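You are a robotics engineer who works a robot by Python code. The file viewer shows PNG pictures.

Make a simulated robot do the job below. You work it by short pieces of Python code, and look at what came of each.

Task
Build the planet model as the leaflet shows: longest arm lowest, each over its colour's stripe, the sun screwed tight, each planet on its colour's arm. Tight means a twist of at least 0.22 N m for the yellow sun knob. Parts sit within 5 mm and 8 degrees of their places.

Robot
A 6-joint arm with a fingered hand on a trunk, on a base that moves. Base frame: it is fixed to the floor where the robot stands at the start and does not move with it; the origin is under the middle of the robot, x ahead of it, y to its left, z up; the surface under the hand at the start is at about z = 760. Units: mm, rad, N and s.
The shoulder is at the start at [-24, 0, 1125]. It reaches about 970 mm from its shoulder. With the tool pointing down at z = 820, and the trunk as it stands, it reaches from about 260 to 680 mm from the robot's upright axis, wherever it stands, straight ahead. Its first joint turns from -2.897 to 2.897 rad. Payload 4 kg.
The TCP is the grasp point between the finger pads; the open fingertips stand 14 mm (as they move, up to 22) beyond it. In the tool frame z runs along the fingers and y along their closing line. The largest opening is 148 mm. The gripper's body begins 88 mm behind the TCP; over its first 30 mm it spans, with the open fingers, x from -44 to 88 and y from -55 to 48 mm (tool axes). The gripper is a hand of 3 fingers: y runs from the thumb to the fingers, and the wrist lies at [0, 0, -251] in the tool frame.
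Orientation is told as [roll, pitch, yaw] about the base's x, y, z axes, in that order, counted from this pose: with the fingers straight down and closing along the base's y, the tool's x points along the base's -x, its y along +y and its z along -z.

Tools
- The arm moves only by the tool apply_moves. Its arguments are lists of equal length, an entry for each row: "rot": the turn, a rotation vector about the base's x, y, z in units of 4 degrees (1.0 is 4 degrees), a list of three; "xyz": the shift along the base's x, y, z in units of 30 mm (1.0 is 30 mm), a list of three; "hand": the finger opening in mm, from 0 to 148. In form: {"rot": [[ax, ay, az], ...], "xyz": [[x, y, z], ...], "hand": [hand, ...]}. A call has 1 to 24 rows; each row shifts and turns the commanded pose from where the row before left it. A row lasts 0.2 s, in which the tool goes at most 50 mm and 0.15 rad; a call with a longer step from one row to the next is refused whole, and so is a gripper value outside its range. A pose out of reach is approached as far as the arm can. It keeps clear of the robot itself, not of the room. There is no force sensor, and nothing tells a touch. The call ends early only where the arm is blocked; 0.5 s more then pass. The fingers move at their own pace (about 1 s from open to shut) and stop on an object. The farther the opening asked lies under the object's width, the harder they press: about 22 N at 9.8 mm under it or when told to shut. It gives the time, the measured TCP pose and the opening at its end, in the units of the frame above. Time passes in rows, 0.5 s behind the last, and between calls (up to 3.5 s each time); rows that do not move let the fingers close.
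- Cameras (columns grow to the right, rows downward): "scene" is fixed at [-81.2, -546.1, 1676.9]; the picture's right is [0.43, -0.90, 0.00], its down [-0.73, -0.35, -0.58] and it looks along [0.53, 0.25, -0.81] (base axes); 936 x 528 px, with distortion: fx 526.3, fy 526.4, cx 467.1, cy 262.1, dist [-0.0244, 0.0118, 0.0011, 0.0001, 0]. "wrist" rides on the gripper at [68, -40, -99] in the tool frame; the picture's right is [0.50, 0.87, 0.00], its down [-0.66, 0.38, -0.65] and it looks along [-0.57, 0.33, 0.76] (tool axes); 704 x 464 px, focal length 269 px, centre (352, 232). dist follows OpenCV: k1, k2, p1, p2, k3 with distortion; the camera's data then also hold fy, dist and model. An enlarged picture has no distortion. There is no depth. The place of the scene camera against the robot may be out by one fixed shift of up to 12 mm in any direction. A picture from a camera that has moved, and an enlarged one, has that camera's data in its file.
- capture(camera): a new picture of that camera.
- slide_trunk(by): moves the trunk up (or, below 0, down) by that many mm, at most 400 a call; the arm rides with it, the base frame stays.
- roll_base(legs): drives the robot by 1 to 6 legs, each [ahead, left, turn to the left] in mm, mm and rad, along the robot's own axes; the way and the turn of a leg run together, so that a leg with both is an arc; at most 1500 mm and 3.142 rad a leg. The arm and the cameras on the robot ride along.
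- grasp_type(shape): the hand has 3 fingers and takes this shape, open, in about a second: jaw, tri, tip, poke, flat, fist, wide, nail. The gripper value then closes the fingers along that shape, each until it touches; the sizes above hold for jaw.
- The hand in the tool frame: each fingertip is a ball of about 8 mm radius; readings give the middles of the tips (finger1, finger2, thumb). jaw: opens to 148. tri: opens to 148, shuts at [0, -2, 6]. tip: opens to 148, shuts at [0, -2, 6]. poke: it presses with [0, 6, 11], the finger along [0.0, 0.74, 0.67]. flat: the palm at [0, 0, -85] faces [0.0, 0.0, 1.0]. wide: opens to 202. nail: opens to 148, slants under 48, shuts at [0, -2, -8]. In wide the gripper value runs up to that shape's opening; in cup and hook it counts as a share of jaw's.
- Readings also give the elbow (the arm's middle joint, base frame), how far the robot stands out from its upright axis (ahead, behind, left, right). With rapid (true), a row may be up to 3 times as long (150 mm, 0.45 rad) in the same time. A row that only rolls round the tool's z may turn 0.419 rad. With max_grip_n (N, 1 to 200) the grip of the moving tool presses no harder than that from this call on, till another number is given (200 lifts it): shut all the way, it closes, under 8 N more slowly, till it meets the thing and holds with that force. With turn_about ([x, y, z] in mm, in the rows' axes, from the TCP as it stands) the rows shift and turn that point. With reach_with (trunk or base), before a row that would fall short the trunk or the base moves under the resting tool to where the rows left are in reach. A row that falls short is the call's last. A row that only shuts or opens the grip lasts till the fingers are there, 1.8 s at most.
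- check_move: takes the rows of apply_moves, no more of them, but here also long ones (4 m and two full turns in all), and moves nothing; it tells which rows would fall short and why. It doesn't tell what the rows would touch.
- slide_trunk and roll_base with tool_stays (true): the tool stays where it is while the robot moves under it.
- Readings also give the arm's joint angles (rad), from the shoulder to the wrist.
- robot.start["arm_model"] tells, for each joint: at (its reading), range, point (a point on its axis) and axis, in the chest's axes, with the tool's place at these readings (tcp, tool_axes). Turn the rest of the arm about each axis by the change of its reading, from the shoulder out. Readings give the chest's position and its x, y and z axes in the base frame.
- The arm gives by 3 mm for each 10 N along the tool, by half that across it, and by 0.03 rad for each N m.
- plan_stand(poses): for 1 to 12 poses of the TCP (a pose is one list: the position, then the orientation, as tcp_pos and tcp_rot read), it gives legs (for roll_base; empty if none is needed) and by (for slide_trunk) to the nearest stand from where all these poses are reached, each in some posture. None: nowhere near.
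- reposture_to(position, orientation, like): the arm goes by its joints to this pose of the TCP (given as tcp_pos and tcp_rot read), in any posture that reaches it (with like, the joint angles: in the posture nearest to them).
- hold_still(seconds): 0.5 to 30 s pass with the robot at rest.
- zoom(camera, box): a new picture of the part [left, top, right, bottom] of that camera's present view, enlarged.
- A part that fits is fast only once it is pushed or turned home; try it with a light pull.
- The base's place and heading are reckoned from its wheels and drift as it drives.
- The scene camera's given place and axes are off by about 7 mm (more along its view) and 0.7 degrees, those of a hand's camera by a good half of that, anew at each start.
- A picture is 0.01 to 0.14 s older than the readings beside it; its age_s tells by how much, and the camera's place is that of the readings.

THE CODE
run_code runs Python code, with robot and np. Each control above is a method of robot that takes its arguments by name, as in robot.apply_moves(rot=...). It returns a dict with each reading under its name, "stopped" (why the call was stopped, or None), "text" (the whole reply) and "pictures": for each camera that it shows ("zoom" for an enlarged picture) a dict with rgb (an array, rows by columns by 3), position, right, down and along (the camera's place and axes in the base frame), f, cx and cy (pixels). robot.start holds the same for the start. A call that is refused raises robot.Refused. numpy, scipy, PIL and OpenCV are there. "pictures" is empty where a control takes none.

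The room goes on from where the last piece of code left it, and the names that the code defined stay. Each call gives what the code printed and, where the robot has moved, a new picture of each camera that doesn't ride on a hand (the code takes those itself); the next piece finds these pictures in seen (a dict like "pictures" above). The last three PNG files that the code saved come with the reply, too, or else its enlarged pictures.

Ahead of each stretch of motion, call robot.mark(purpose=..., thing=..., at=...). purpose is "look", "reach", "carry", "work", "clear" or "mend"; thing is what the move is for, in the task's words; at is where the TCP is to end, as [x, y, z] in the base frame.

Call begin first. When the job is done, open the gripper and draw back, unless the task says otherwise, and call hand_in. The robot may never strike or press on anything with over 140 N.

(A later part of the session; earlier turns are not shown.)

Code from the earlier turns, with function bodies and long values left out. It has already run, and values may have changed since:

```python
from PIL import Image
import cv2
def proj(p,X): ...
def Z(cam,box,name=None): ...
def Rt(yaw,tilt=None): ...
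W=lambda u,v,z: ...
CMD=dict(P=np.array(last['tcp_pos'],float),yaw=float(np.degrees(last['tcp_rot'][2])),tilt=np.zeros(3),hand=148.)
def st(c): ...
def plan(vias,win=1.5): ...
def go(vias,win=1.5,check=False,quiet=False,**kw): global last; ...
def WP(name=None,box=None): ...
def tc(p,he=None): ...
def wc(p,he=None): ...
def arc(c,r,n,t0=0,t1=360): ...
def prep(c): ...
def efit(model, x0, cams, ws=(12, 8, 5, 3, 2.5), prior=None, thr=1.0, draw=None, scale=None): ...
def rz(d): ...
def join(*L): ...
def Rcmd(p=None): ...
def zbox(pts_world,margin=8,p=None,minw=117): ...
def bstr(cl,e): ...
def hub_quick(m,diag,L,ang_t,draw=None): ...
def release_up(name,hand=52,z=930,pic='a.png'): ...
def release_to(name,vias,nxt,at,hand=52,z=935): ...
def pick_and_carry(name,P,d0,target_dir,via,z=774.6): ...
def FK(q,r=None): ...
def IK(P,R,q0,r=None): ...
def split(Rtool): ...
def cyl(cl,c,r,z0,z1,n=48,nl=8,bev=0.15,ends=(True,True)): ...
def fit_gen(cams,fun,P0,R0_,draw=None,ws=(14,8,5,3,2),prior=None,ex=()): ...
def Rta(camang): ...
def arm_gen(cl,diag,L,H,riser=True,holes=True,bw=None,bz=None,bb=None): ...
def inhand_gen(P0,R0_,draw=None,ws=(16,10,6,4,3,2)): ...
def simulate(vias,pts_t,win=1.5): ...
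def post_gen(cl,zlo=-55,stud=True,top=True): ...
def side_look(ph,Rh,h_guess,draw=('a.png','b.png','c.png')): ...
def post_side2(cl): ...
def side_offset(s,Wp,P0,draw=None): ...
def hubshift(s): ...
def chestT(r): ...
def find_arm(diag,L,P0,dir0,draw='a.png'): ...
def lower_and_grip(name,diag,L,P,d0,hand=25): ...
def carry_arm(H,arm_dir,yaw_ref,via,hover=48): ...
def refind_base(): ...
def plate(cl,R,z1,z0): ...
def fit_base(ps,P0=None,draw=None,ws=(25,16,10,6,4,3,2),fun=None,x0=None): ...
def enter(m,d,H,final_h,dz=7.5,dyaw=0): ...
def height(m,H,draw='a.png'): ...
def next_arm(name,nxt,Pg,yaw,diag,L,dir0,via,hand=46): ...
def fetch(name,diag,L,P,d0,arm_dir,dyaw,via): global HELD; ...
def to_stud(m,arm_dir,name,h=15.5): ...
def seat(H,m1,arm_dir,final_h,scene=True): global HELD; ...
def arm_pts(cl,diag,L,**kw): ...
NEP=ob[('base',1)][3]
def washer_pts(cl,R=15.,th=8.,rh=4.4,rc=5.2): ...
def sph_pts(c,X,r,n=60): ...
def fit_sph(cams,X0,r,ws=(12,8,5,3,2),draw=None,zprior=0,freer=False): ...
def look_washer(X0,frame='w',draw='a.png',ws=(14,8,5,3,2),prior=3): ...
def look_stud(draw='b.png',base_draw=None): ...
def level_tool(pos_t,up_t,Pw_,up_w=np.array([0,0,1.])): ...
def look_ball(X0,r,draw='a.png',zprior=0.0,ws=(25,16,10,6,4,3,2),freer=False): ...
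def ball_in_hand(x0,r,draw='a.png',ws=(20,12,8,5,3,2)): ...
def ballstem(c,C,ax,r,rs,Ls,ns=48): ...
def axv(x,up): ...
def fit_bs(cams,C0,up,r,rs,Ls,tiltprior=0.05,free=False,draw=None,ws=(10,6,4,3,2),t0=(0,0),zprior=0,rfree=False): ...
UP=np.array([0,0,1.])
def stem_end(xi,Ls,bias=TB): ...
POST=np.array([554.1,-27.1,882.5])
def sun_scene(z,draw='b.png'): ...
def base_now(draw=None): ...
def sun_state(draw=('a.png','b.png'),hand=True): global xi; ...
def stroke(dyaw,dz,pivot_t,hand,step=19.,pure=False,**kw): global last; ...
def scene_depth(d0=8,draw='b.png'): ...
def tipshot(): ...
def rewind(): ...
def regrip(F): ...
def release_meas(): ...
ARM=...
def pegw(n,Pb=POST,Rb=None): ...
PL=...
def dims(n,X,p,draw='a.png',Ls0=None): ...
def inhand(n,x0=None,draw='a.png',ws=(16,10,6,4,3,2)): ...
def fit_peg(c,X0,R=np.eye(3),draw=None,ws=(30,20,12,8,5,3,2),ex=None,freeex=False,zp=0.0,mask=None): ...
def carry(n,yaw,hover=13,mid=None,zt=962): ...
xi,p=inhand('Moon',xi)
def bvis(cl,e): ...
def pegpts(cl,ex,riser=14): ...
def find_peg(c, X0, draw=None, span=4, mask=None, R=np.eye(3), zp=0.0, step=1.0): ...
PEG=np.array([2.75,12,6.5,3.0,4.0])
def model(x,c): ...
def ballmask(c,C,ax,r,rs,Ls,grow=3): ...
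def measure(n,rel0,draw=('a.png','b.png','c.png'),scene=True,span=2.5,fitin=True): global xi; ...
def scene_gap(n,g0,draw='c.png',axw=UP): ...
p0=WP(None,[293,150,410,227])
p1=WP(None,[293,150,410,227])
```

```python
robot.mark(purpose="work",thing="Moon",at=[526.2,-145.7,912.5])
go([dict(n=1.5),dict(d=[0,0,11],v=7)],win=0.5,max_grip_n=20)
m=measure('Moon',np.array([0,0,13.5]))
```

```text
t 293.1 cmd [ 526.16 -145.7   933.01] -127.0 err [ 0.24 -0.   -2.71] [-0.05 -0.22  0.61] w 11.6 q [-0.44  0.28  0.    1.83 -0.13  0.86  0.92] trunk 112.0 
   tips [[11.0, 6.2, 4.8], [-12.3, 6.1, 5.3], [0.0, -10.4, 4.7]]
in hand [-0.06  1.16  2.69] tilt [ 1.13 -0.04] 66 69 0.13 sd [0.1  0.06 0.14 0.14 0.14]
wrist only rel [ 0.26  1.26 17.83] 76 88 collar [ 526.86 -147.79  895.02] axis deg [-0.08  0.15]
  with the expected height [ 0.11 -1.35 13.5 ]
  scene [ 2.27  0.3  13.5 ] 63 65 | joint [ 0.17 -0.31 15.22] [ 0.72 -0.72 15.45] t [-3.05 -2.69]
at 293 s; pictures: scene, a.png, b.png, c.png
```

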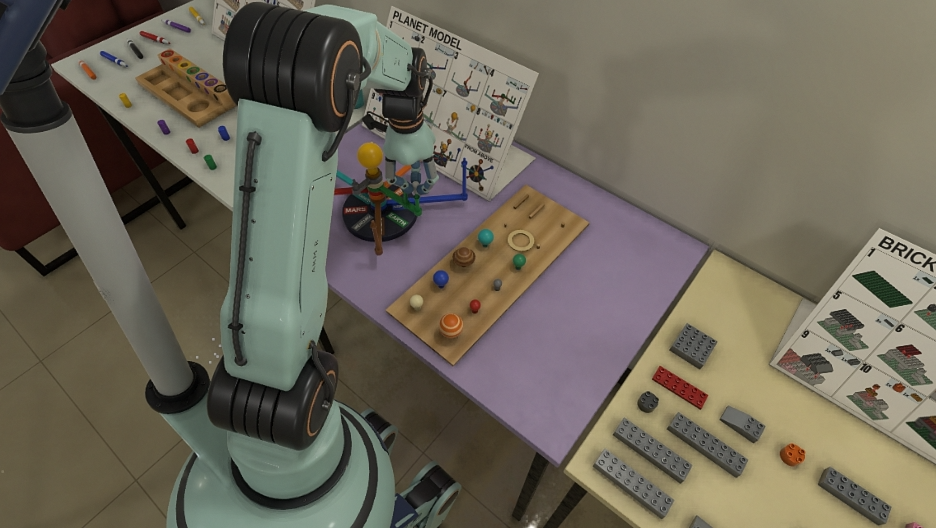

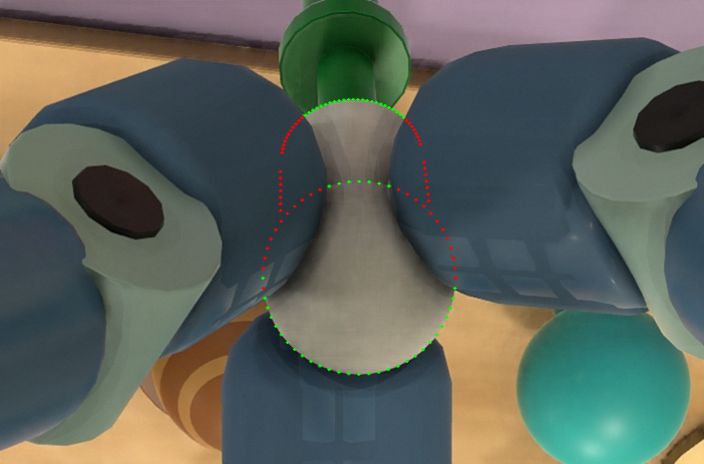

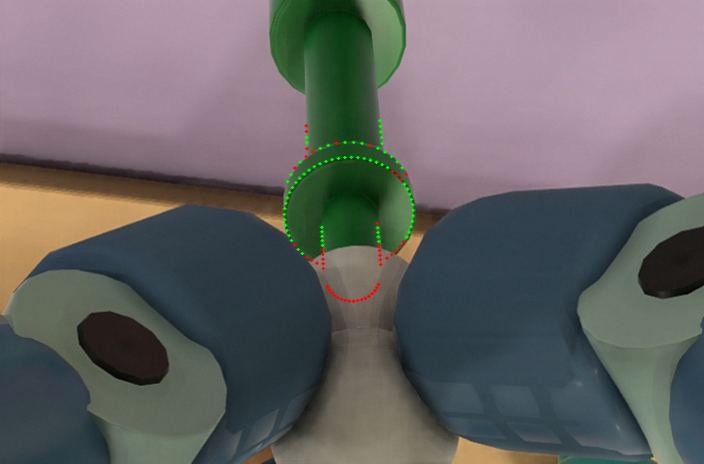

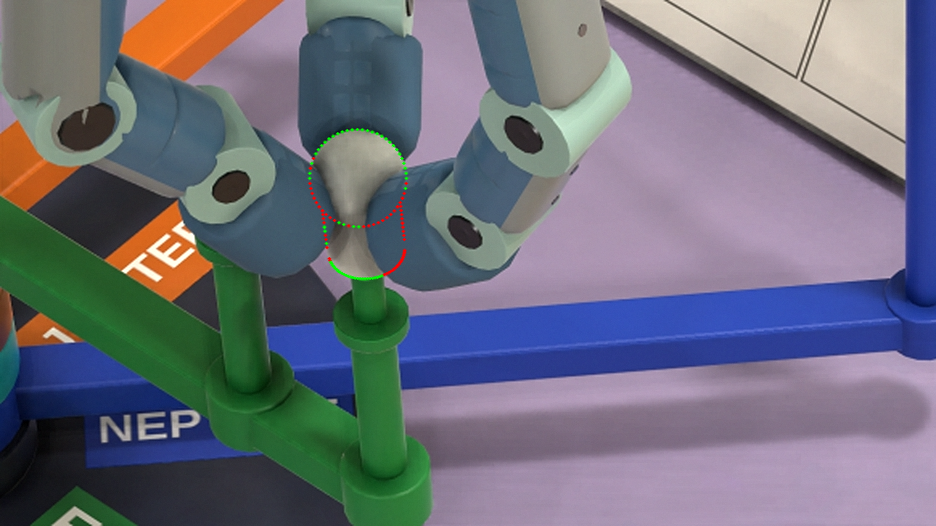

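```python
def find_S(n,S0=None,draw=None,Cb=None):
    d=PL[n]; c=dict(Z('scene',d['box'])); mask=None if Cb is None else ballmask(c,d['S']+Cb,UP,d['r'],d['rs'],d['Ls'])
    x,info=find_peg(c,d['S'] if S0 is None else S0,draw,zp=100,mask=mask,span=3 if S0 is None else 8); print('scene peg',x[:3],info['inl'],info['n']); d['S']=x[:3].copy(); return x[:3]
find_S('Moon',Cb=np.array([0,0,15.2+17.5]))
zA=Z('scene',[340,150,420,200])
go([dict(d=[-0.17,0.3,-5],v=3),dict(d=[0,0,-10.2],v=5),dict(d=[0,0,-6],v=2.5)],win=0.6)
xi2,p=inhand('Moon',xi,None)
p1=WP(None,[293,150,410,227])
Image.fromarray(np.clip(np.vstack([p0['rgb'][60:290],p1['rgb'][60:290]])*1.6,0,255).astype(np.uint8)).save('a.png')
g=scene_gap('Moon',-0.7)
zB=Z('scene',[340,150,420,200],'b.png')
def shift(a,b,box):
    l,t,r,bt=box; A=cv2.cvtColor(a['rgb'],cv2.COLOR_RGB2GRAY).astype(np.float32); B=cv2.cvtColor(b['rgb'],cv2.COLOR_RGB2GRAY).astype(np.float32)
    M=np.eye(2,3,dtype=np.float32); M[:,2]=[l,t]; cc,M=cv2.findTransformECC(A[t:bt,l:r],B,M,cv2.MOTION_TRANSLATION,(3,100,1e-6),None,3); return (M[:,2]-[l,t]).round(2),round(cc,3)
print('sun shift px',shift(zA,zB,[215,60,420,300]))
```

```text
scene peg [ 521.88 -150.1   905.  ] 92 109
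t 294.7 cmd [ 525.99 -145.4   911.81] -127.0 err [1.81 0.5  1.19] [-0.08 -0.35  0.43] w 11.5 q [-0.44  0.31  0.    1.84 -0.13  0.81  0.93] trunk 112.0 
   tips [[10.6, 5.9, 5.0], [-12.5, 7.2, 5.4], [0.0, -10.4, 4.7]]
in hand [-0.05  1.62  1.81] tilt [1.8  0.54] 65 68 0.1 sd [0.11 0.07 0.16 0.14 0.16]
scene gap [-1.39 -0.51] 65 73
sun shift px (array([0.22, 0.14]), 0.943)
at 295 s; pictures: scene, a.png, c.png, b.png
```

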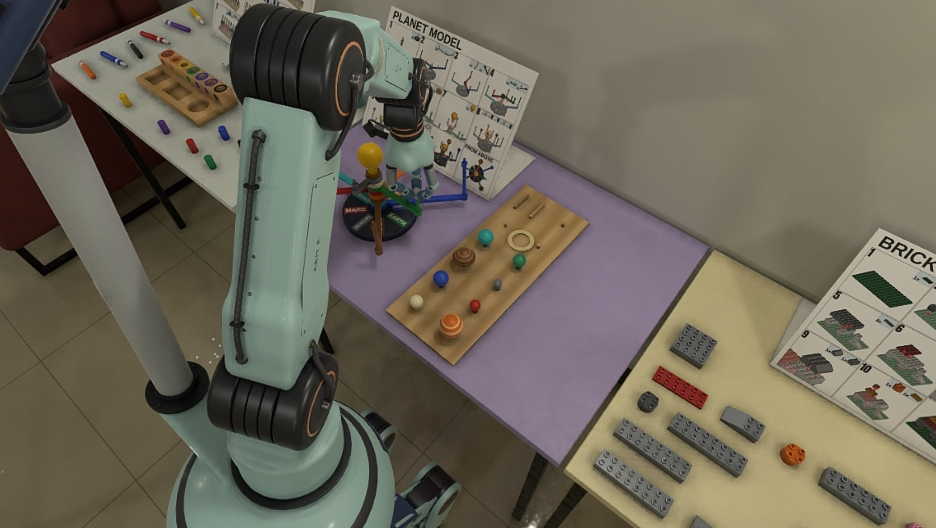

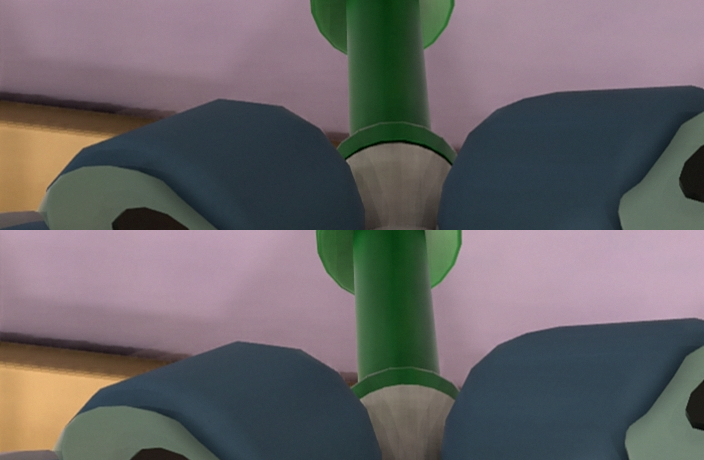

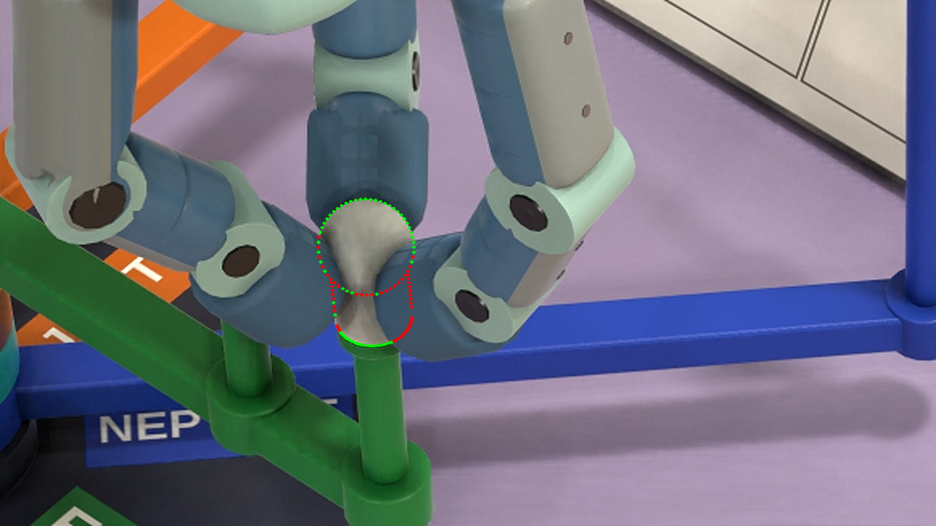

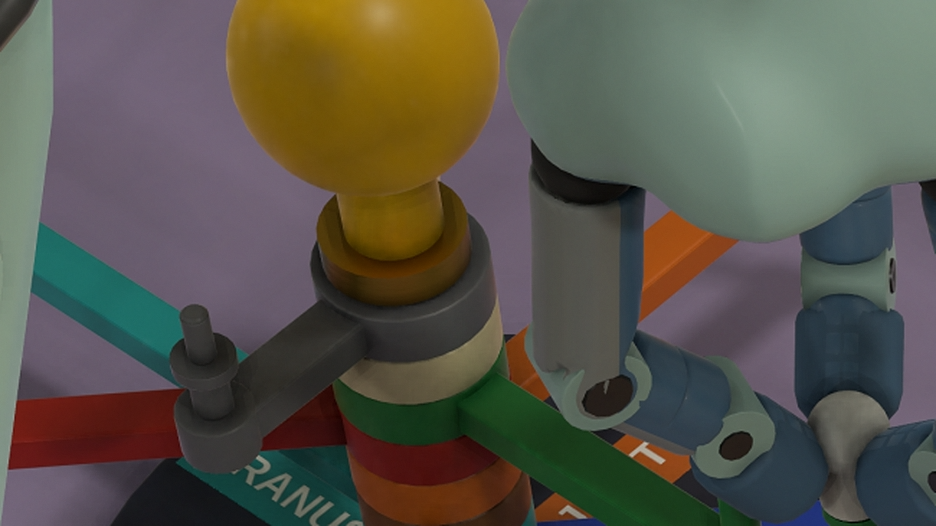

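```python
robot.mark(purpose="work",thing="Moon",at=[526,-145.4,920.5])
go([dict(d=[0,0,4.0],n=1.5)],win=0.4,quiet=True)
go([dict(n=2),dict(d=[0,0,4.5],n=2.5)],win=0.4,max_grip_n=1.0)
p1=WP(None,[293,150,410,227])
Image.fromarray(np.clip(np.vstack([p0['rgb'][60:290],p1['rgb'][60:290]])*1.6,0,255).astype(np.uint8)).save('a.png')
g=scene_gap('Moon',0.5)
```

```text
t 297.2 cmd [ 525.99 -145.4   920.31] -127.0 err [ 0.61  0.9  -3.11] [-0.09 -0.27  0.49] w 9.9 q [-0.44  0.3   0.    1.84 -0.13  0.83  0.93] trunk 112.0 
   tips [[12.8, 6.4, 6.2], [-13.0, 7.6, 5.2], [0.6, -12.9, 6.7]]
scene gap [0.48 0.12] 77 85
at 297 s; pictures: scene, a.png, c.png
```

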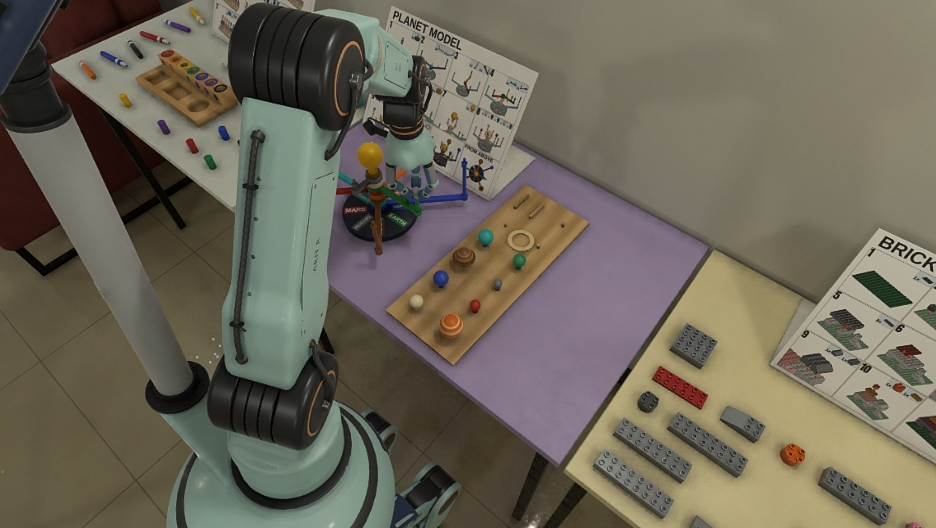

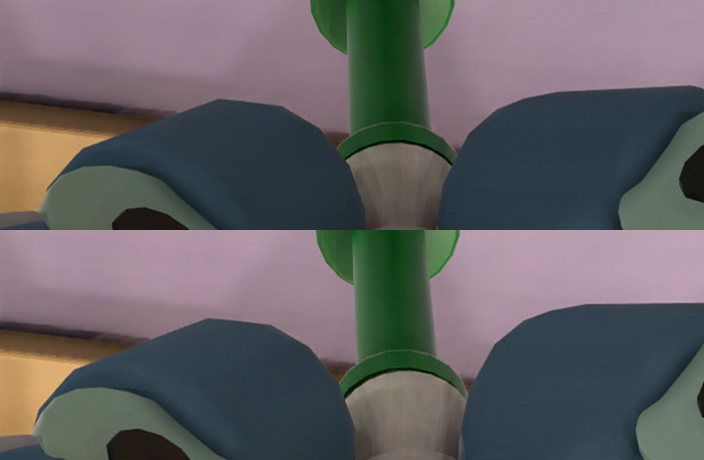

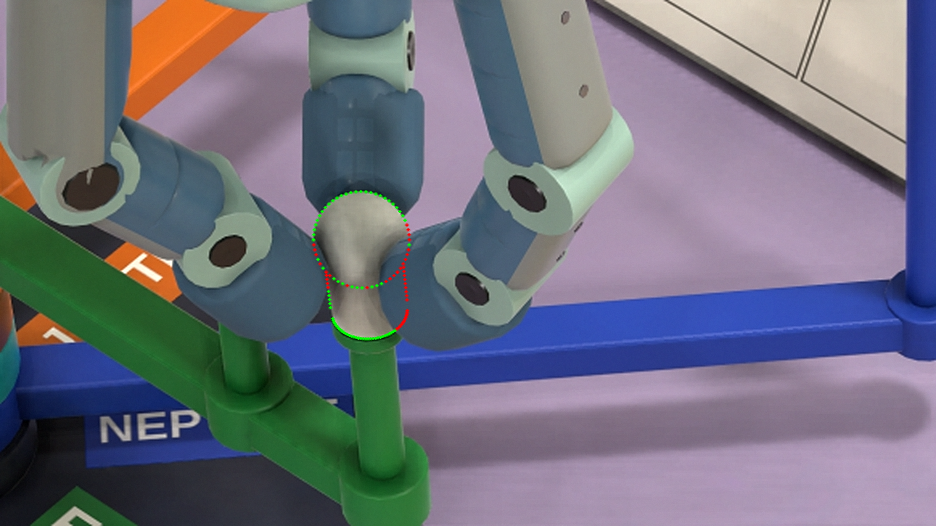

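```python
robot.mark(purpose="work",thing="Moon",at=[526,-145.4,923.3])
go([dict(d=[0,0,3],n=2)],win=0.4)
p2=WP(None,[293,150,410,227])
Image.fromarray(np.clip(np.vstack([p1['rgb'][60:290],p2['rgb'][60:290]])*1.6,0,255).astype(np.uint8)).save('a.png')
g=scene_gap('Moon',2.0)
```

```text
t 298.0 cmd [ 525.99 -145.4   923.31] -127.0 err [ 0.01  0.2  -2.01] [-0.09 -0.27  0.49] w 11.4 q [-0.44  0.3   0.    1.84 -0.13  0.83  0.93] trunk 112.0 
   tips [[12.8, 6.4, 6.2], [-13.0, 7.6, 5.2], [-0.2, -13.3, 5.8]]
scene gap [4.13 0.23] 64 79
at 298 s; pictures: scene, a.png, c.png
```

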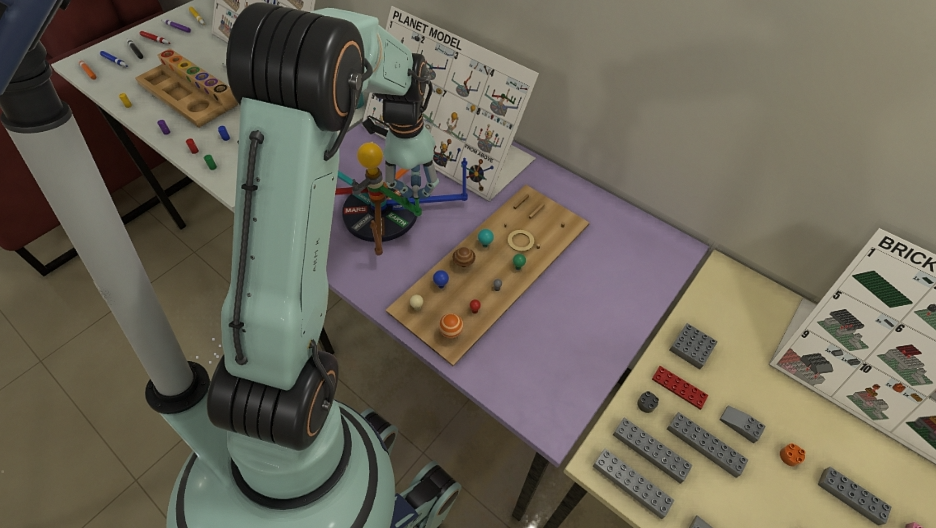

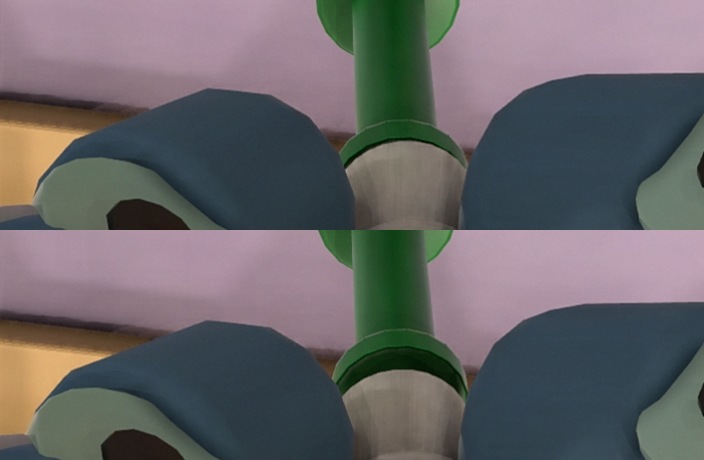

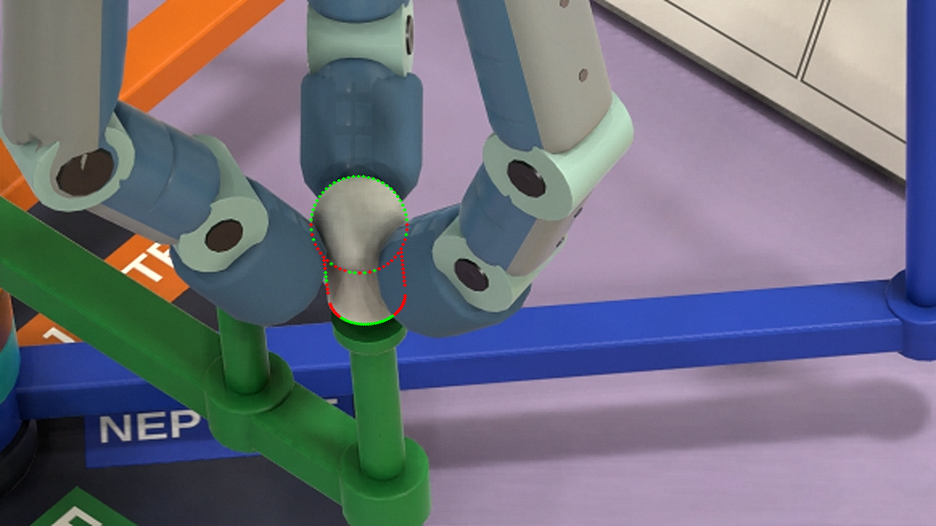

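```python
robot.mark(purpose="work",thing="Moon",at=[526,-145.4,916.3])
go([dict(d=[0,0,-7],n=2.5)],win=0.5,max_grip_n=8,quiet=True)
p1=WP(None,[293,150,410,227]); Image.fromarray(np.clip(p1['rgb']*1.6,0,255).astype(np.uint8)).save('a.png')
MOUNT={'Moon':True}
COLZ=894.0
def obstacles(skip=()):
    O=[('sun',np.r_[POST[:2],933.3],26)]
    for n,d in PL.items():
        pg=pegw(n)
        for z in np.arange(835,906,5.): O.append((n+' riser',np.r_[pg[:2],z],6.5 if z<896 else 3))
        if n in skip: continue
        Ls=d.get('Ls',12+0.7*d['r']); r=d['r']+(4 if n=='Saturn' else 0)
        O.append((n,np.r_[pg[:2],COLZ+Ls] if MOUNT.get(n) else d['C'],r))
    return O
def handpts(op):
    rt=op/2+8; kn=46+0.42*rt; P=[];Rr=[]
    for a in (30,150,270):
        e=np.array([np.cos(np.radians(a)),np.sin(np.radians(a)),0]); J=[e*(rt+1)+[0,0,5],e*(rt+12)+[0,0,-10],e*kn+[0,0,-42],e*40+[0,0,-90]]
        for i in range(3):
            for t in np.linspace(0,1,5): P.append(J[i]*(1-t)+J[i+1]*t); Rr.append(10.5)
    P+= [np.array([0,0,-125.]),np.array([70,-41,-108.])]; Rr+=[45,24]
    return np.array(P),np.array(Rr)
def clearance(vias,skip=(),held=None,win=1.5):
    out=plan(vias,win); S=np.vstack([st(CMD),out]); O=obstacles(skip); best={}
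    for i in range(len(S)-1):
        for t in (0.33,0.67,1.0):
            s=S[i]*(1-t)+S[i+1]*t; P,Rr=handpts(max(s[7],2*PL[held]['r']-4) if held else s[7])
            if held: P=np.vstack([P,[0,0,5],[0,0,PL[held]['Ls']]]); Rr=np.r_[Rr,PL[held]['r'],7]
            Pw=P@Rt(s[3],s[4:7]).T+s[:3]-[0,0,2.5]
            for n,C,r in O:
                if held and n==held+' riser': continue
                dd=(np.linalg.norm(Pw-C,axis=1)-Rr-r).min()
                if dd<best.get(n,(99,))[0]: best[n]=(round(dd,1),i)
    print(len(out),'rows; nearest',sorted([(v,k) for k,v in best.items()])[:5])
def reach_vias(n,yaw,up=30,zt=950,op0=None):
    d=PL[n]; C=d['C']+[0,0,2.5]; P0=CMD['P']; op=2*d['r']+18; dv=(C-P0)*[1,1,0]; L=np.linalg.norm(dv)
    return [dict(hand=op0,n=1.2),dict(d=[0,0,up],v=24),dict(P=np.r_[(P0+dv*max(0.3,(L-110)/L))[:2],zt],yaw=CMD['yaw']+0.7*(yaw-CMD['yaw']),tilt=[0,0,0],hand=op),dict(P=C+[0,0,75],yaw=yaw),dict(P=C+[0,0,21],v=34)]
vias=reach_vias('Mars',-140,op0=30); clearance(vias,skip=('Mars','Moon'))
```

```text
12 rows; nearest [((np.float64(-3.9), 0), 'Moon riser'), ((np.float64(12.4), 1), 'Earth riser'), ((np.float64(14.3), 11), 'Jupiter'), ((np.float64(29.3), 11), 'Mercury'), ((np.float64(46.9), 0), 'sun')]
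at 299 s; pictures: scene, a.png
```

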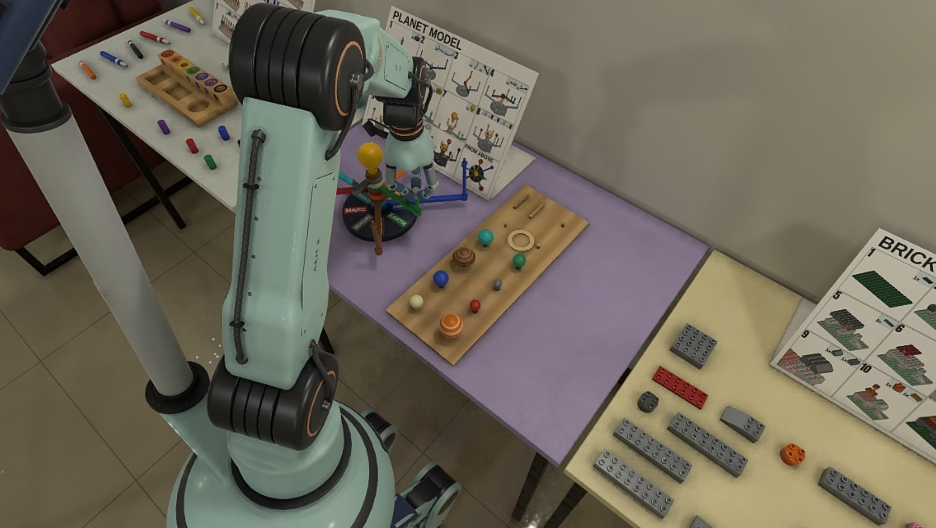

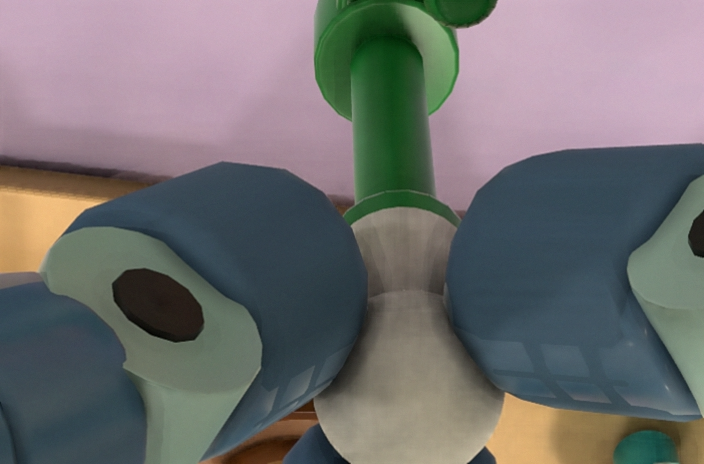

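```python
def leave_and_reach(n,yaw,prev,op0,up=32,zt=955,run=True,extra=None):
    h0=CMD['hand']; CMD['hand']=op0
    vias=reach_vias(n,yaw,up=up,zt=zt,op0=op0)
    if extra: vias=vias[:2]+extra+vias[2:]
    clearance(vias,skip=(n,))
    if not run: CMD['hand']=h0; return
    out=plan(vias,1.5); k=int(np.argmax(out[:,2]>CMD['P'][2]+up-4))+1
    # one flowing path; the marks are set at its start
    robot.mark(purpose="clear",thing=prev,at=CMD['P'].round(1).tolist())
    go([dict(n=0.4)],win=0.5,quiet=True)
    robot.mark(purpose="reach",thing=n,at=(PL[n]['C']+[0,0,8]).round(1).tolist())
    go(vias[1:])
def on_tray(n):
    d=PL[n]; X,p=look_ball(d['C']+[0,0,2.5],d['r'],None,ws=(40,25,16,10,6,4,3,2))
    r=d['r']; p=WP(None,zbox(np.vstack([sph_pts(wc(p),X,r)[0],arc(X-[0,0,12+0.8*r],6.5,12)[0]]),margin=8))
    x=dims(n,X,p,Ls0=12+0.7*r); print('tool',Rcmd().T@(x[:3]-CMD['P'])); return x
leave_and_reach('Mars',-140,'Moon',32,run=False)
CMD['hand']=32; v_=reach_vias('Mars',-140,up=32,zt=955,op0=32)[1:]; clearance(v_,skip=('Mars',)); print(plan(v_)[:5,:3]); CMD['hand']=0
```

```text
12 rows; nearest [((np.float64(5.1), 1), 'Moon'), ((np.float64(10.4), 0), 'Moon riser'), ((np.float64(12.4), 0), 'Earth riser'), ((np.float64(14.3), 11), 'Jupiter'), ((np.float64(29.3), 11), 'Mercury')]
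11 rows; nearest [((np.float64(5.1), 0), 'Moon'), ((np.float64(10.9), 0), 'Moon riser'), ((np.float64(13.0), 0), 'Earth riser'), ((np.float64(14.3), 10), 'Jupiter'), ((np.float64(29.3), 10), 'Mercury')]
[[ 525.99 -145.4   923.27]
 [ 523.85 -148.88  940.62]
 [ 510.18 -171.13  950.07]
 [ 489.02 -205.57  952.58]
 [ 468.8  -238.47  949.02]]
at 299 s; pictures: none, as the robot has not moved
```

```python
leave_and_reach('Mars',-140,'Moon',32,up=38)
x=on_tray('Mars')
Z('scene',[395,170,445,215],'b.png');
```

```text
12 rows; nearest [((np.float64(5.1), 1), 'Moon'), ((np.float64(10.4), 0), 'Moon riser'), ((np.float64(12.4), 0), 'Earth riser'), ((np.float64(14.3), 11), 'Jupiter'), ((np.float64(29.3), 11), 'Mercury')]
t 302.5 cmd [ 410.45 -333.45  812.5 ] -140.0 err [-0.15  0.95 -2.1 ] [-0.09 -0.15  0.31] w 41.1 q [0.04 0.31 0.   2.25 0.02 0.39 0.58] trunk 112.0 
   tips [[24.0, 14.2, 4.9], [-23.8, 14.5, 6.3], [0.1, -27.8, 4.6]]
ball [ 409.75 -334.48  791.95   11.  ] [ 480.38 -221.37  791.95] 59 61 med 0.32
Mars C [ 409.76 -334.46  792.  ] tilt [0.02 0.26] rs 6.55 Ls 21.64 bottom z 768.3 106 110 0.26
tool [-1.18  0.33 20.5 ]
at 303 s; pictures: scene, a.png, b.png
```

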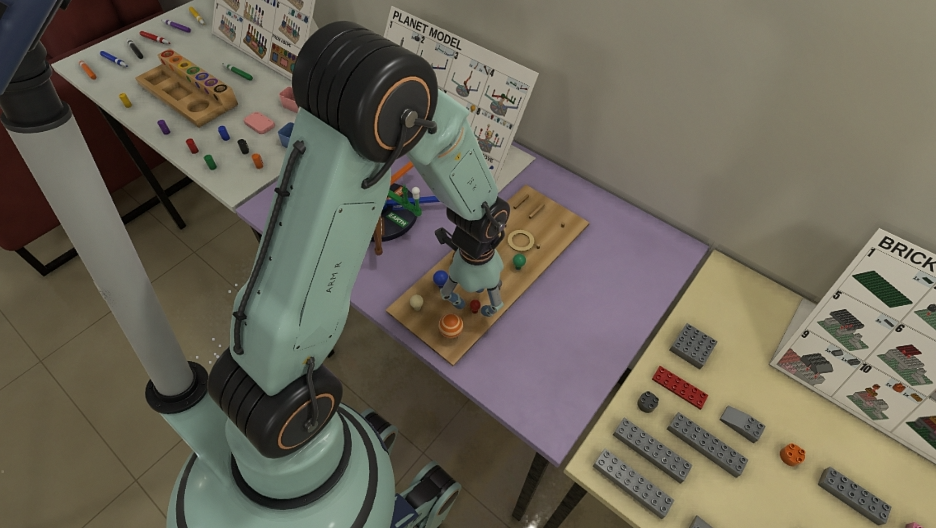

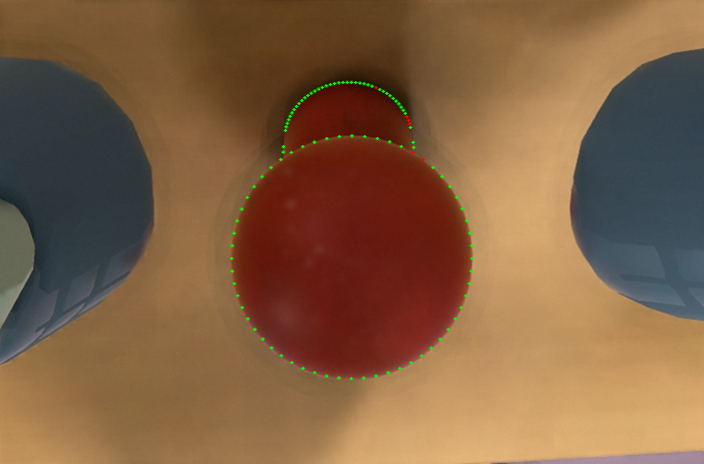

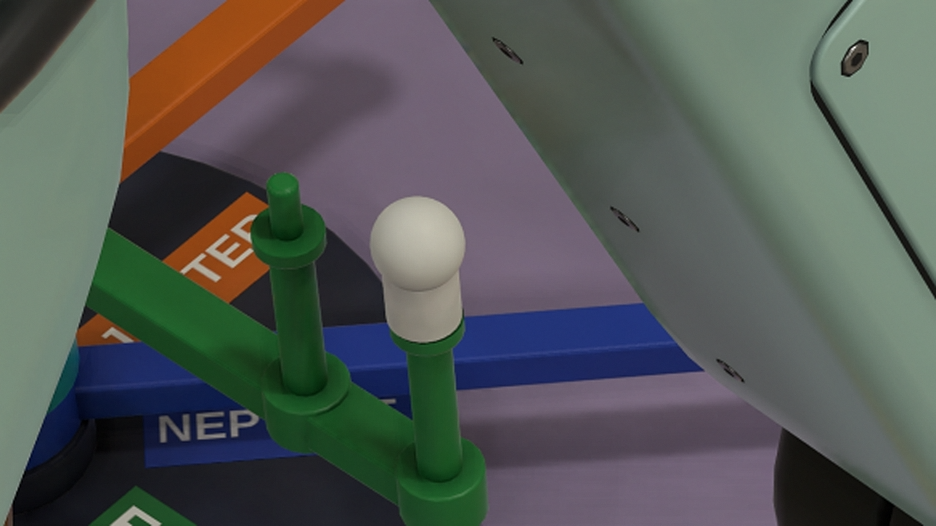

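```python
GB=np.array([0.0,-0.2,5.2])
def pick(n,x,F=12,GBn=None,tol=0.8):
    global xi
    g=GB if GBn is None else GBn; r=PL[n]['r']; Pg=x[:3]-Rcmd()@g
    robot.mark(purpose="reach",thing=n,at=Pg.round(1).tolist())
    go([dict(P=Pg,hand=2*r+9,n=2)],win=0.8,quiet=True)
    b,pb=ball_in_hand(g,r,None,ws=(30,20,12,8,5,3,2)); e=b-g
    if np.linalg.norm(e)>4: print('off!',e); return False
    if np.linalg.norm(e[:2])>tol or abs(e[2])>1.5: go([dict(d=Rcmd()@e,hand=2*r+4,n=1)],win=0.3,max_grip_n=F,quiet=True)
    go([dict(hand=0,n=0.01)],win=0.5,max_grip_n=F)
    xi,p=inhand(n,np.r_[g,0,0]); return True
pick('Mars',x)
COLZ=894.
def pegw(n,Pb=POST,Rb=None):
    a,L=ARM[n]; R=rz(NEP) if Rb is None else Rb
    return Pb+R@np.array([L*np.cos(np.radians(a)),L*np.sin(np.radians(a)),23.5])
mid=[dict(P=W(470,-150,935),yaw=-132),dict(P=W(455,-20,975),yaw=-120),dict(P=W(452,110,978),yaw=-108)]
vias,Ph=carry('Mars',-103,hover=15,mid=mid); clearance(vias,skip=('Mars',),held='Mars'); go(vias,check=True); print(Ph)
```

```text
in hand [-0.4  -0.56  4.93] 43 52 med 0.24
t 304.7 cmd [ 409.88 -334.61  797.2 ] -140.0 err [ 0.82  1.71 -2.9 ] [-0.09 -0.15  0.31] w 20.8 q [0.04 0.35 0.   2.26 0.02 0.35 0.57] trunk 112.0 
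   tips [[15.1, 7.8, 4.7], [-11.3, 6.4, 4.1], [0.4, -17.4, 5.5]]
in hand [ 2.02 -1.7   2.62] tilt [ 0.   -0.76] 71 85 0.3 sd [0.07 0.04 0.11 0.1  0.1 ]
15 rows; nearest [((np.float64(14.0), 0), 'Jupiter'), ((np.float64(29.8), 0), 'Mercury'), ((np.float64(38.9), 9), 'Saturn riser'), ((np.float64(43.5), 14), 'sun'), ((np.float64(48.0), 0), 'Saturn')]
15 rows: every row is in reach
fingertips at the last pose, as now bent (base frame): [[507.0, 79.0, 941.0], [500.0, 53.0, 941.0], [480.0, 70.0, 941.0]]
[495.8   65.44 948.26]
at 305 s; pictures: scene, a.png
```

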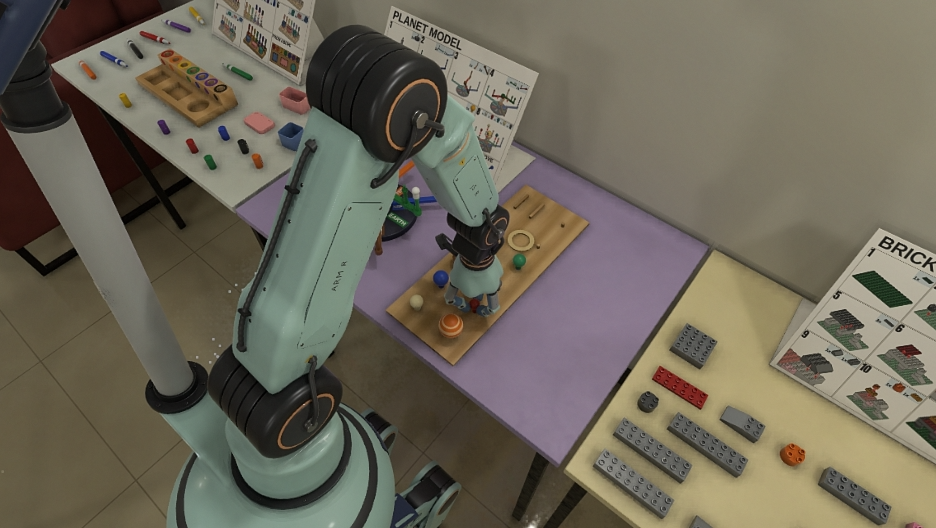

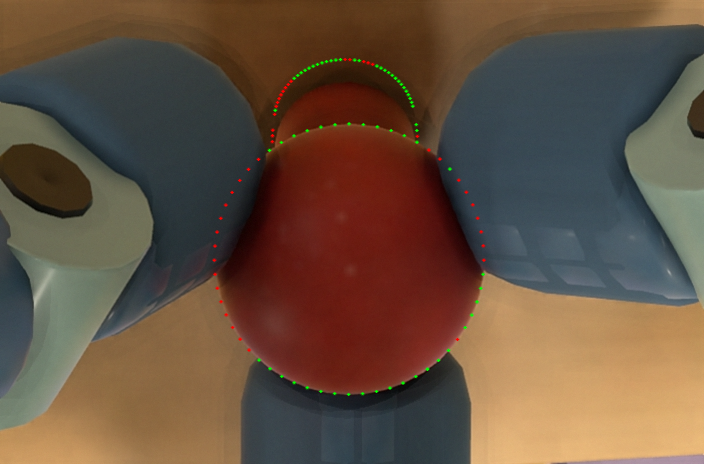

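```python
def inhand(n,x0=None,draw='a.png',multi=True):
    d=PL[n]; r=d['r']; b0=GB if x0 is None else x0[:3]
    c=tc(dict(f=269.3,cx=352.,cy=232.,rgb=None)); pts=ballstem(c,np.array(b0,float),-UP,r,d['rs'],d['Ls'])[0]; a=proj(c,pts); ce=(a.max(0)+a.min(0))/2; w=max(117,(a[:,1].max()-a[:,1].min()+20)*704/464); h=w*464/704
    p=WP(None,[ce[0]-w/2,ce[1]-h/2,ce[0]+w/2,ce[1]+h/2]); c=tc(p)
    xs,info=fit_sph([c],np.array(b0,float),r,ws=(25,16,10,6,4,3,2) if multi else (12,8,5,3,2))
    t0=np.zeros(2) if x0 is None else np.array(x0[3:5])
    if multi:
        lab=prep(c); g=np.stack([np.stack(np.gradient(cv2.GaussianBlur(lab[...,k].astype(np.float32),(0,0),1.5)),-1) for k in range(3)],-1); best=(-1,)
        for tx in np.arange(-12,12.1,0.75):
            for ty in np.arange(-12,12.1,0.75):
                P,T,v=ballstem(c,xs[:3],axv([tx,ty],-UP),r,d['rs'],d['Ls']); P=P[60:][v[60:]]; T=T[60:][v[60:]]
                if len(P)<6: continue
                a=proj(c,P); t=proj(c,P+0.1*T)-a; t/=np.linalg.norm(t,axis=1)[:,None]; nn=np.c_[t[:,0],-t[:,1]]
                i=np.clip(a[:,1].astype(int),0,463); j=np.clip(a[:,0].astype(int),0,703)
                sc=np.minimum(np.linalg.norm(np.einsum('nak,na->nk',g[i,j],nn),axis=1),6).sum()/(len(P)+10)
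                if sc>best[0]: best=(sc,tx,ty)
        t0=best[1:]
    x,info=fit_bs([c],xs[:3],-UP,r,d['rs'],d['Ls'],t0=t0,draw=[draw],ws=(5,3,2,2))
    print('in hand',x[:3],'tilt',x[3:5],info['inl'],info['n'],round(info['med'],2)); return x,p
xi,p=inhand('Mars',xi)
Z('scene',[455,285,495,320],'b.png');
```

```text
in hand [ 2.05 -1.72  2.56] tilt [-3.74 -6.74] 86 88 0.23
at 305 s; pictures: a.png, b.png
```

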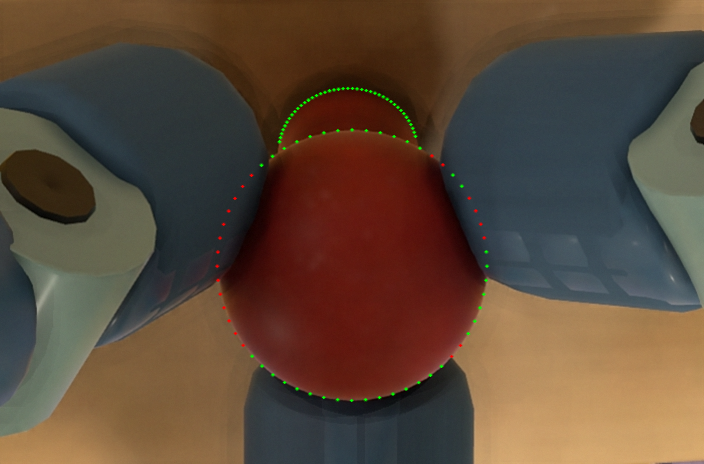

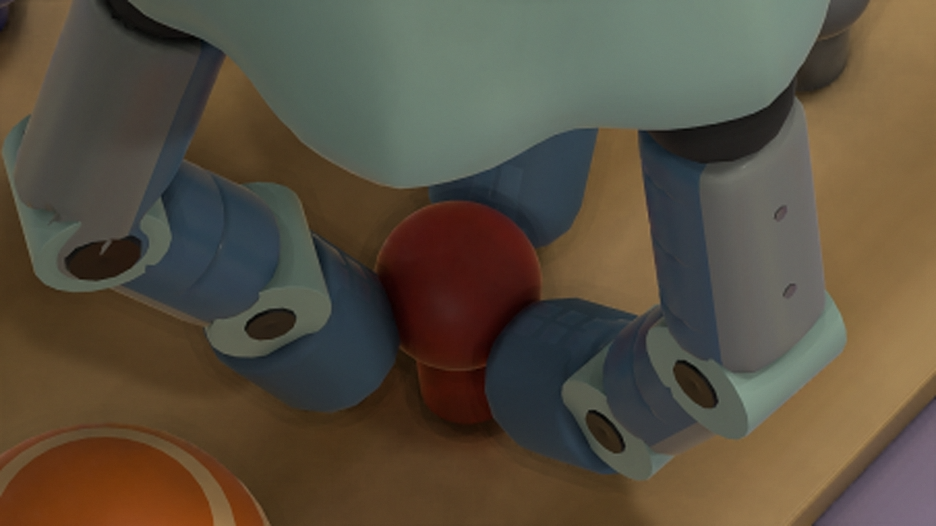

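```python
def carry(n,yaw,hover=15,mid=None,zt=965,level=True):
    d=PL[n]; pg=pegw(n)+[0,0,2.8]; e_t,a_t=stem_end(xi,d['Ls'],bias=np.zeros(2))
    u=Rt(yaw)@a_t; ax=np.cross(u,UP); tilt=ax/np.linalg.norm(ax)*np.degrees(np.arcsin(np.linalg.norm(ax))) if level else np.zeros(3)
    Ph=pg+[0,0,hover]-Rt(yaw,tilt)@e_t; P0=CMD['P']; zt=max(zt,Ph[2]+8)
    dv=(Ph-P0)*[1,1,0]; L=np.linalg.norm(dv)
    vias=[dict(d=[0,0,14],v=12),dict(d=[0,0,45],v=36)]
    vias+=[dict(P=np.r_[(P0+dv*max(0.2,(L-110)/L))[:2],zt],yaw=CMD['yaw']+0.7*(yaw-CMD['yaw']),tilt=0.6*tilt)] if mid is None else [dict(**m_,tilt=tilt*(i+1)/(len(mid)+0.5)) for i,m_ in enumerate(mid)]
    vias+=[dict(P=Ph+[0,0,7],yaw=yaw,tilt=tilt),dict(P=Ph,n=0.7)]
    return vias,Ph
sc=seen['scene']
def sbox(n):
    a=proj(sc,pegw(n)+[-5.3,-3,11])[0]; return [a[0]-20,a[1]-25,a[0]+20,a[1]+20]
print(sbox('Moon'),sbox('Mars'))
vias,Ph=carry('Mars',-103,hover=15,mid=mid); clearance(vias,skip=('Mars',),held='Mars'); go(vias,check=True); print(Ph,vias[-2])
robot.mark(purpose="carry",thing="Mars",at=(Ph-[0,0,27]).round(1).tolist())
go(vias)
PL['Mars']['box']=sbox('Mars')
m=measure('Mars',np.array([0,0,27.]),scene=False,span=7)
Z('scene',PL['Mars']['box'],'c.png');
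```

```text
[np.float64(396.0149340264115), np.float64(167.81489905480976), np.float64(436.0149340264115), np.float64(212.81489905480976)] [np.float64(295.99790929946124), np.float64(145.3502040094322), np.float64(335.99790929946124), np.float64(190.3502040094322)]
15 rows; nearest [((np.float64(13.9), 0), 'Jupiter'), ((np.float64(29.7), 0), 'Mercury'), ((np.float64(35.4), 14), 'sun'), ((np.float64(38.5), 8), 'Saturn riser'), ((np.float64(47.9), 0), 'Saturn')]
15 rows: every row is in reach
fingertips at the last pose, as now bent (base frame): [[507.0, 79.0, 942.0], [501.0, 53.0, 939.0], [480.0, 70.0, 942.0]]
[495.9   65.09 947.63] {'P': array([495.9 ,  65.09, 954.63]), 'yaw': -103, 'tilt': array([ 7.41,  2.13, -0.  ])}
t 308.1 cmd [495.9   65.09 947.63] -103.0 err [ 0.7   1.21 -1.93] [ 0.02 -0.27  0.46] w 20.5 q [-0.79  0.41  0.    1.63  0.    0.94  0.77] trunk 112.0 
   tips [[14.5, 7.8, 5.1], [-11.3, 6.4, 4.1], [0.4, -17.4, 5.5]]
in hand [ 1.89 -1.79  2.48] tilt [-4.28 -7.4 ] 85 90 0.12
wrist only rel [ 0.57  0.69 24.36] 76 82 collar [494.07  66.64 899.51] axis deg [-0.38  0.77]
  with the expected height [ 0.23  1.7  27.  ]
at 308 s; pictures: scene, a.png, b.png, c.png
```

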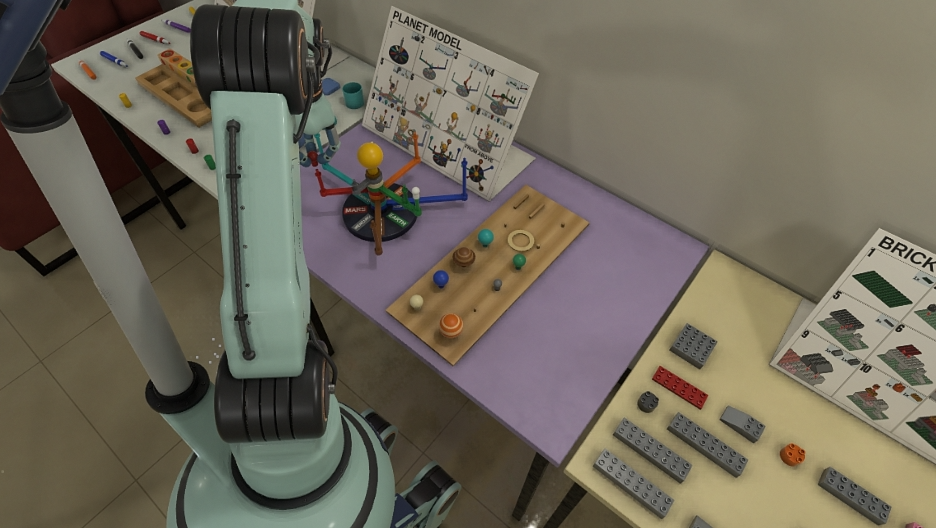

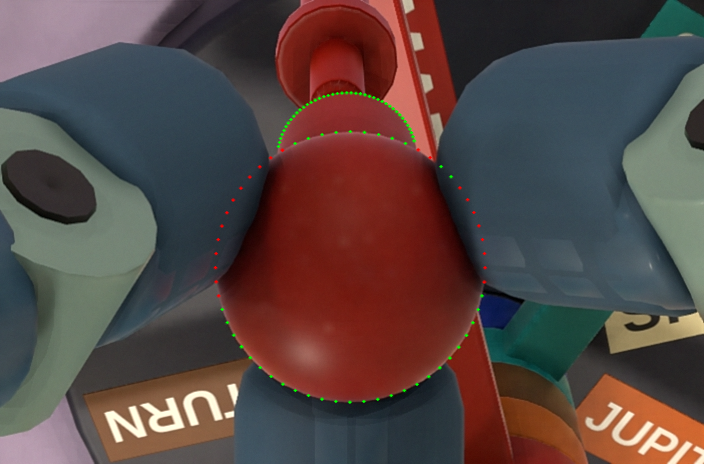

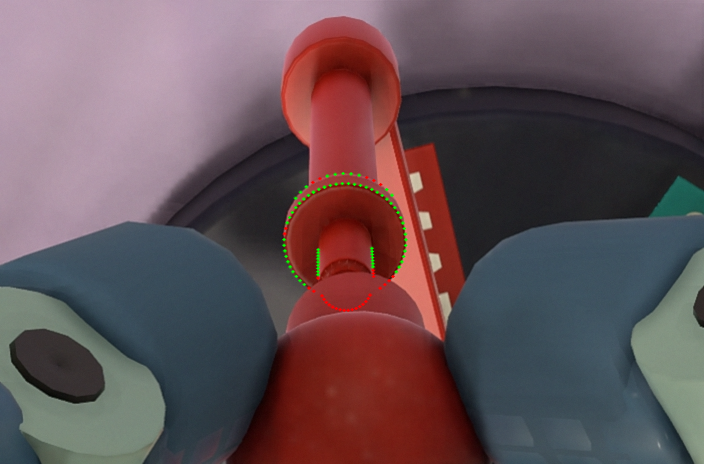

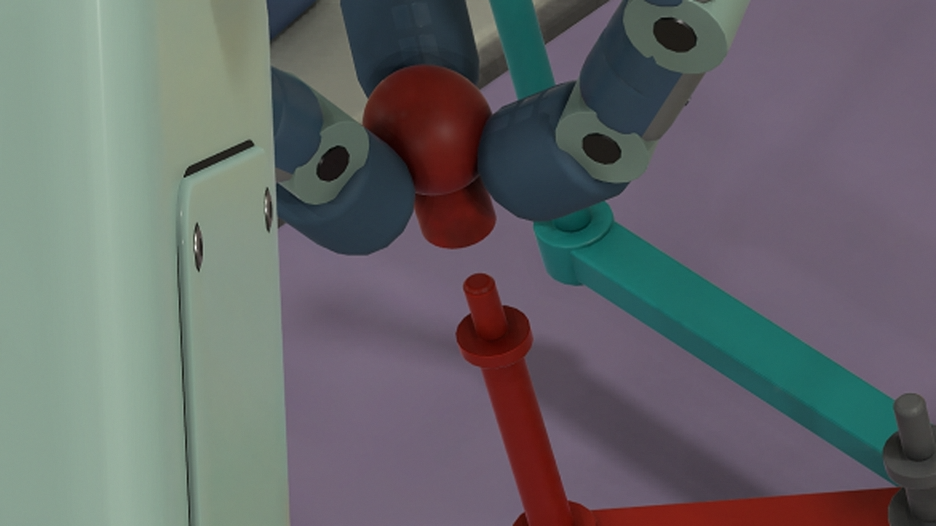

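```python
def measure(n,rel0,draw=('a.png','b.png','c.png'),scene=True,span=2.5,fitin=True,multi=True):
    global xi
    d=PL[n]
    if fitin: xi,p=inhand(n,xi,draw[0],multi=multi)
    e_t,a_t=stem_end(xi,d['Ls'],bias=np.zeros(2)); E=CMD['P']+Rcmd()@e_t; axw=Rcmd()@a_t; Cb=E+axw*d['Ls']
    X0=E-rel0; pp=WP(None,zbox([X0,X0+[0,0,14],X0-[0,0,14]],margin=15)); c=wc(pp)
    xp,info=find_peg(c,X0,draw[1],span=span,mask=ballmask(c,Cb,axw,d['r'],d['rs'],d['Ls']),zp=0.0)
    relw=E-xp[:3]; rw=xp[:3]-c['position']; rw/=np.linalg.norm(rw)
    print('wrist only rel',relw,info['inl'],info['n'],'collar',xp[:3],'axis deg',np.degrees(axw[:2]))
    out=dict(relw=relw,rw=rw,axw=axw,e_t=e_t,a_t=a_t,E=E,pp=pp,xp=xp[:3])
    out['rel']=out['relz']=relw-rw*(relw[2]-rel0[2])/rw[2]; print('  with the expected height',out['relz'])
    if scene:
        d.setdefault('box',sbox(n)); c=dict(Z('scene',d['box'])); r0=out['relz']; first='S' not in d
        S0=np.r_[pegw(n)[:2]+[-5.3,-3],905.] if first else d['S']
        xs,i0=find_peg(c,S0,None,zp=100,span=7 if first else 2,mask=None if first else ballmask(c,S0+r0+axw*d['Ls'],axw,d['r'],d['rs'],d['Ls'])); S=d['S']=xs[:3].copy()
        def model(x,c): return ballstem(c,S+np.r_[x[:2],r0[2]]+axw*d['Ls'],axw,d['r'],d['rs'],d['Ls'])
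        cands=[efit(model,r0[:2]+o,[c],ws=(12,8,5,3,2)) for o in ([(0,0),(2.5,2),(-2.5,-2)] if first else [(0,0)])]
        xr=max(cands,key=lambda q:q[1]['inl'])[0]
        def both(x,c):
            P,T,v=pegpts(c['position']-S,PEG); return join(model(x,c),(P+S,T,v))
        xr,info=efit(model,xr,[c],ws=(3,2)); efit(both,xr,[c],ws=(2,),draw=[draw[2]],prior=lambda x:(x-xr)*1e3); rs0=np.r_[xr,r0[2]]
        rs_=S+rs0-c['position']; rs_/=np.linalg.norm(rs_)
        t=np.linalg.lstsq(np.c_[-rw,-rs_],rs0-relw,rcond=None)[0]; a=relw-rw*t[0]; b=rs0+rs_*t[1]
        out['rel']=0.6*a+0.4*b; out['zs']=c; print('  scene peg',S,i0['inl'],i0['n'],'ball',info['inl'],info['n'],'| joint',a,b,'t',t)
    return out
m=measure('Mars',np.array([0,0,27.]),span=5)
```

```text
in hand [ 1.9  -1.79  2.46] tilt [-4.28 -7.41] 85 89 0.13
wrist only rel [ 0.56  0.7  24.39] 76 82 collar [494.07  66.64 899.5 ] axis deg [-0.37  0.78]
  with the expected height [ 0.23  1.7  27.  ]
  scene peg [492.01  64.83 905.  ] 118 128 ball 76 93 | joint [ 0.5   0.9  24.91] [ 0.84  0.72 25.02] t [0.56 2.98]
at 308 s; pictures: a.png, b.png, c.png
```

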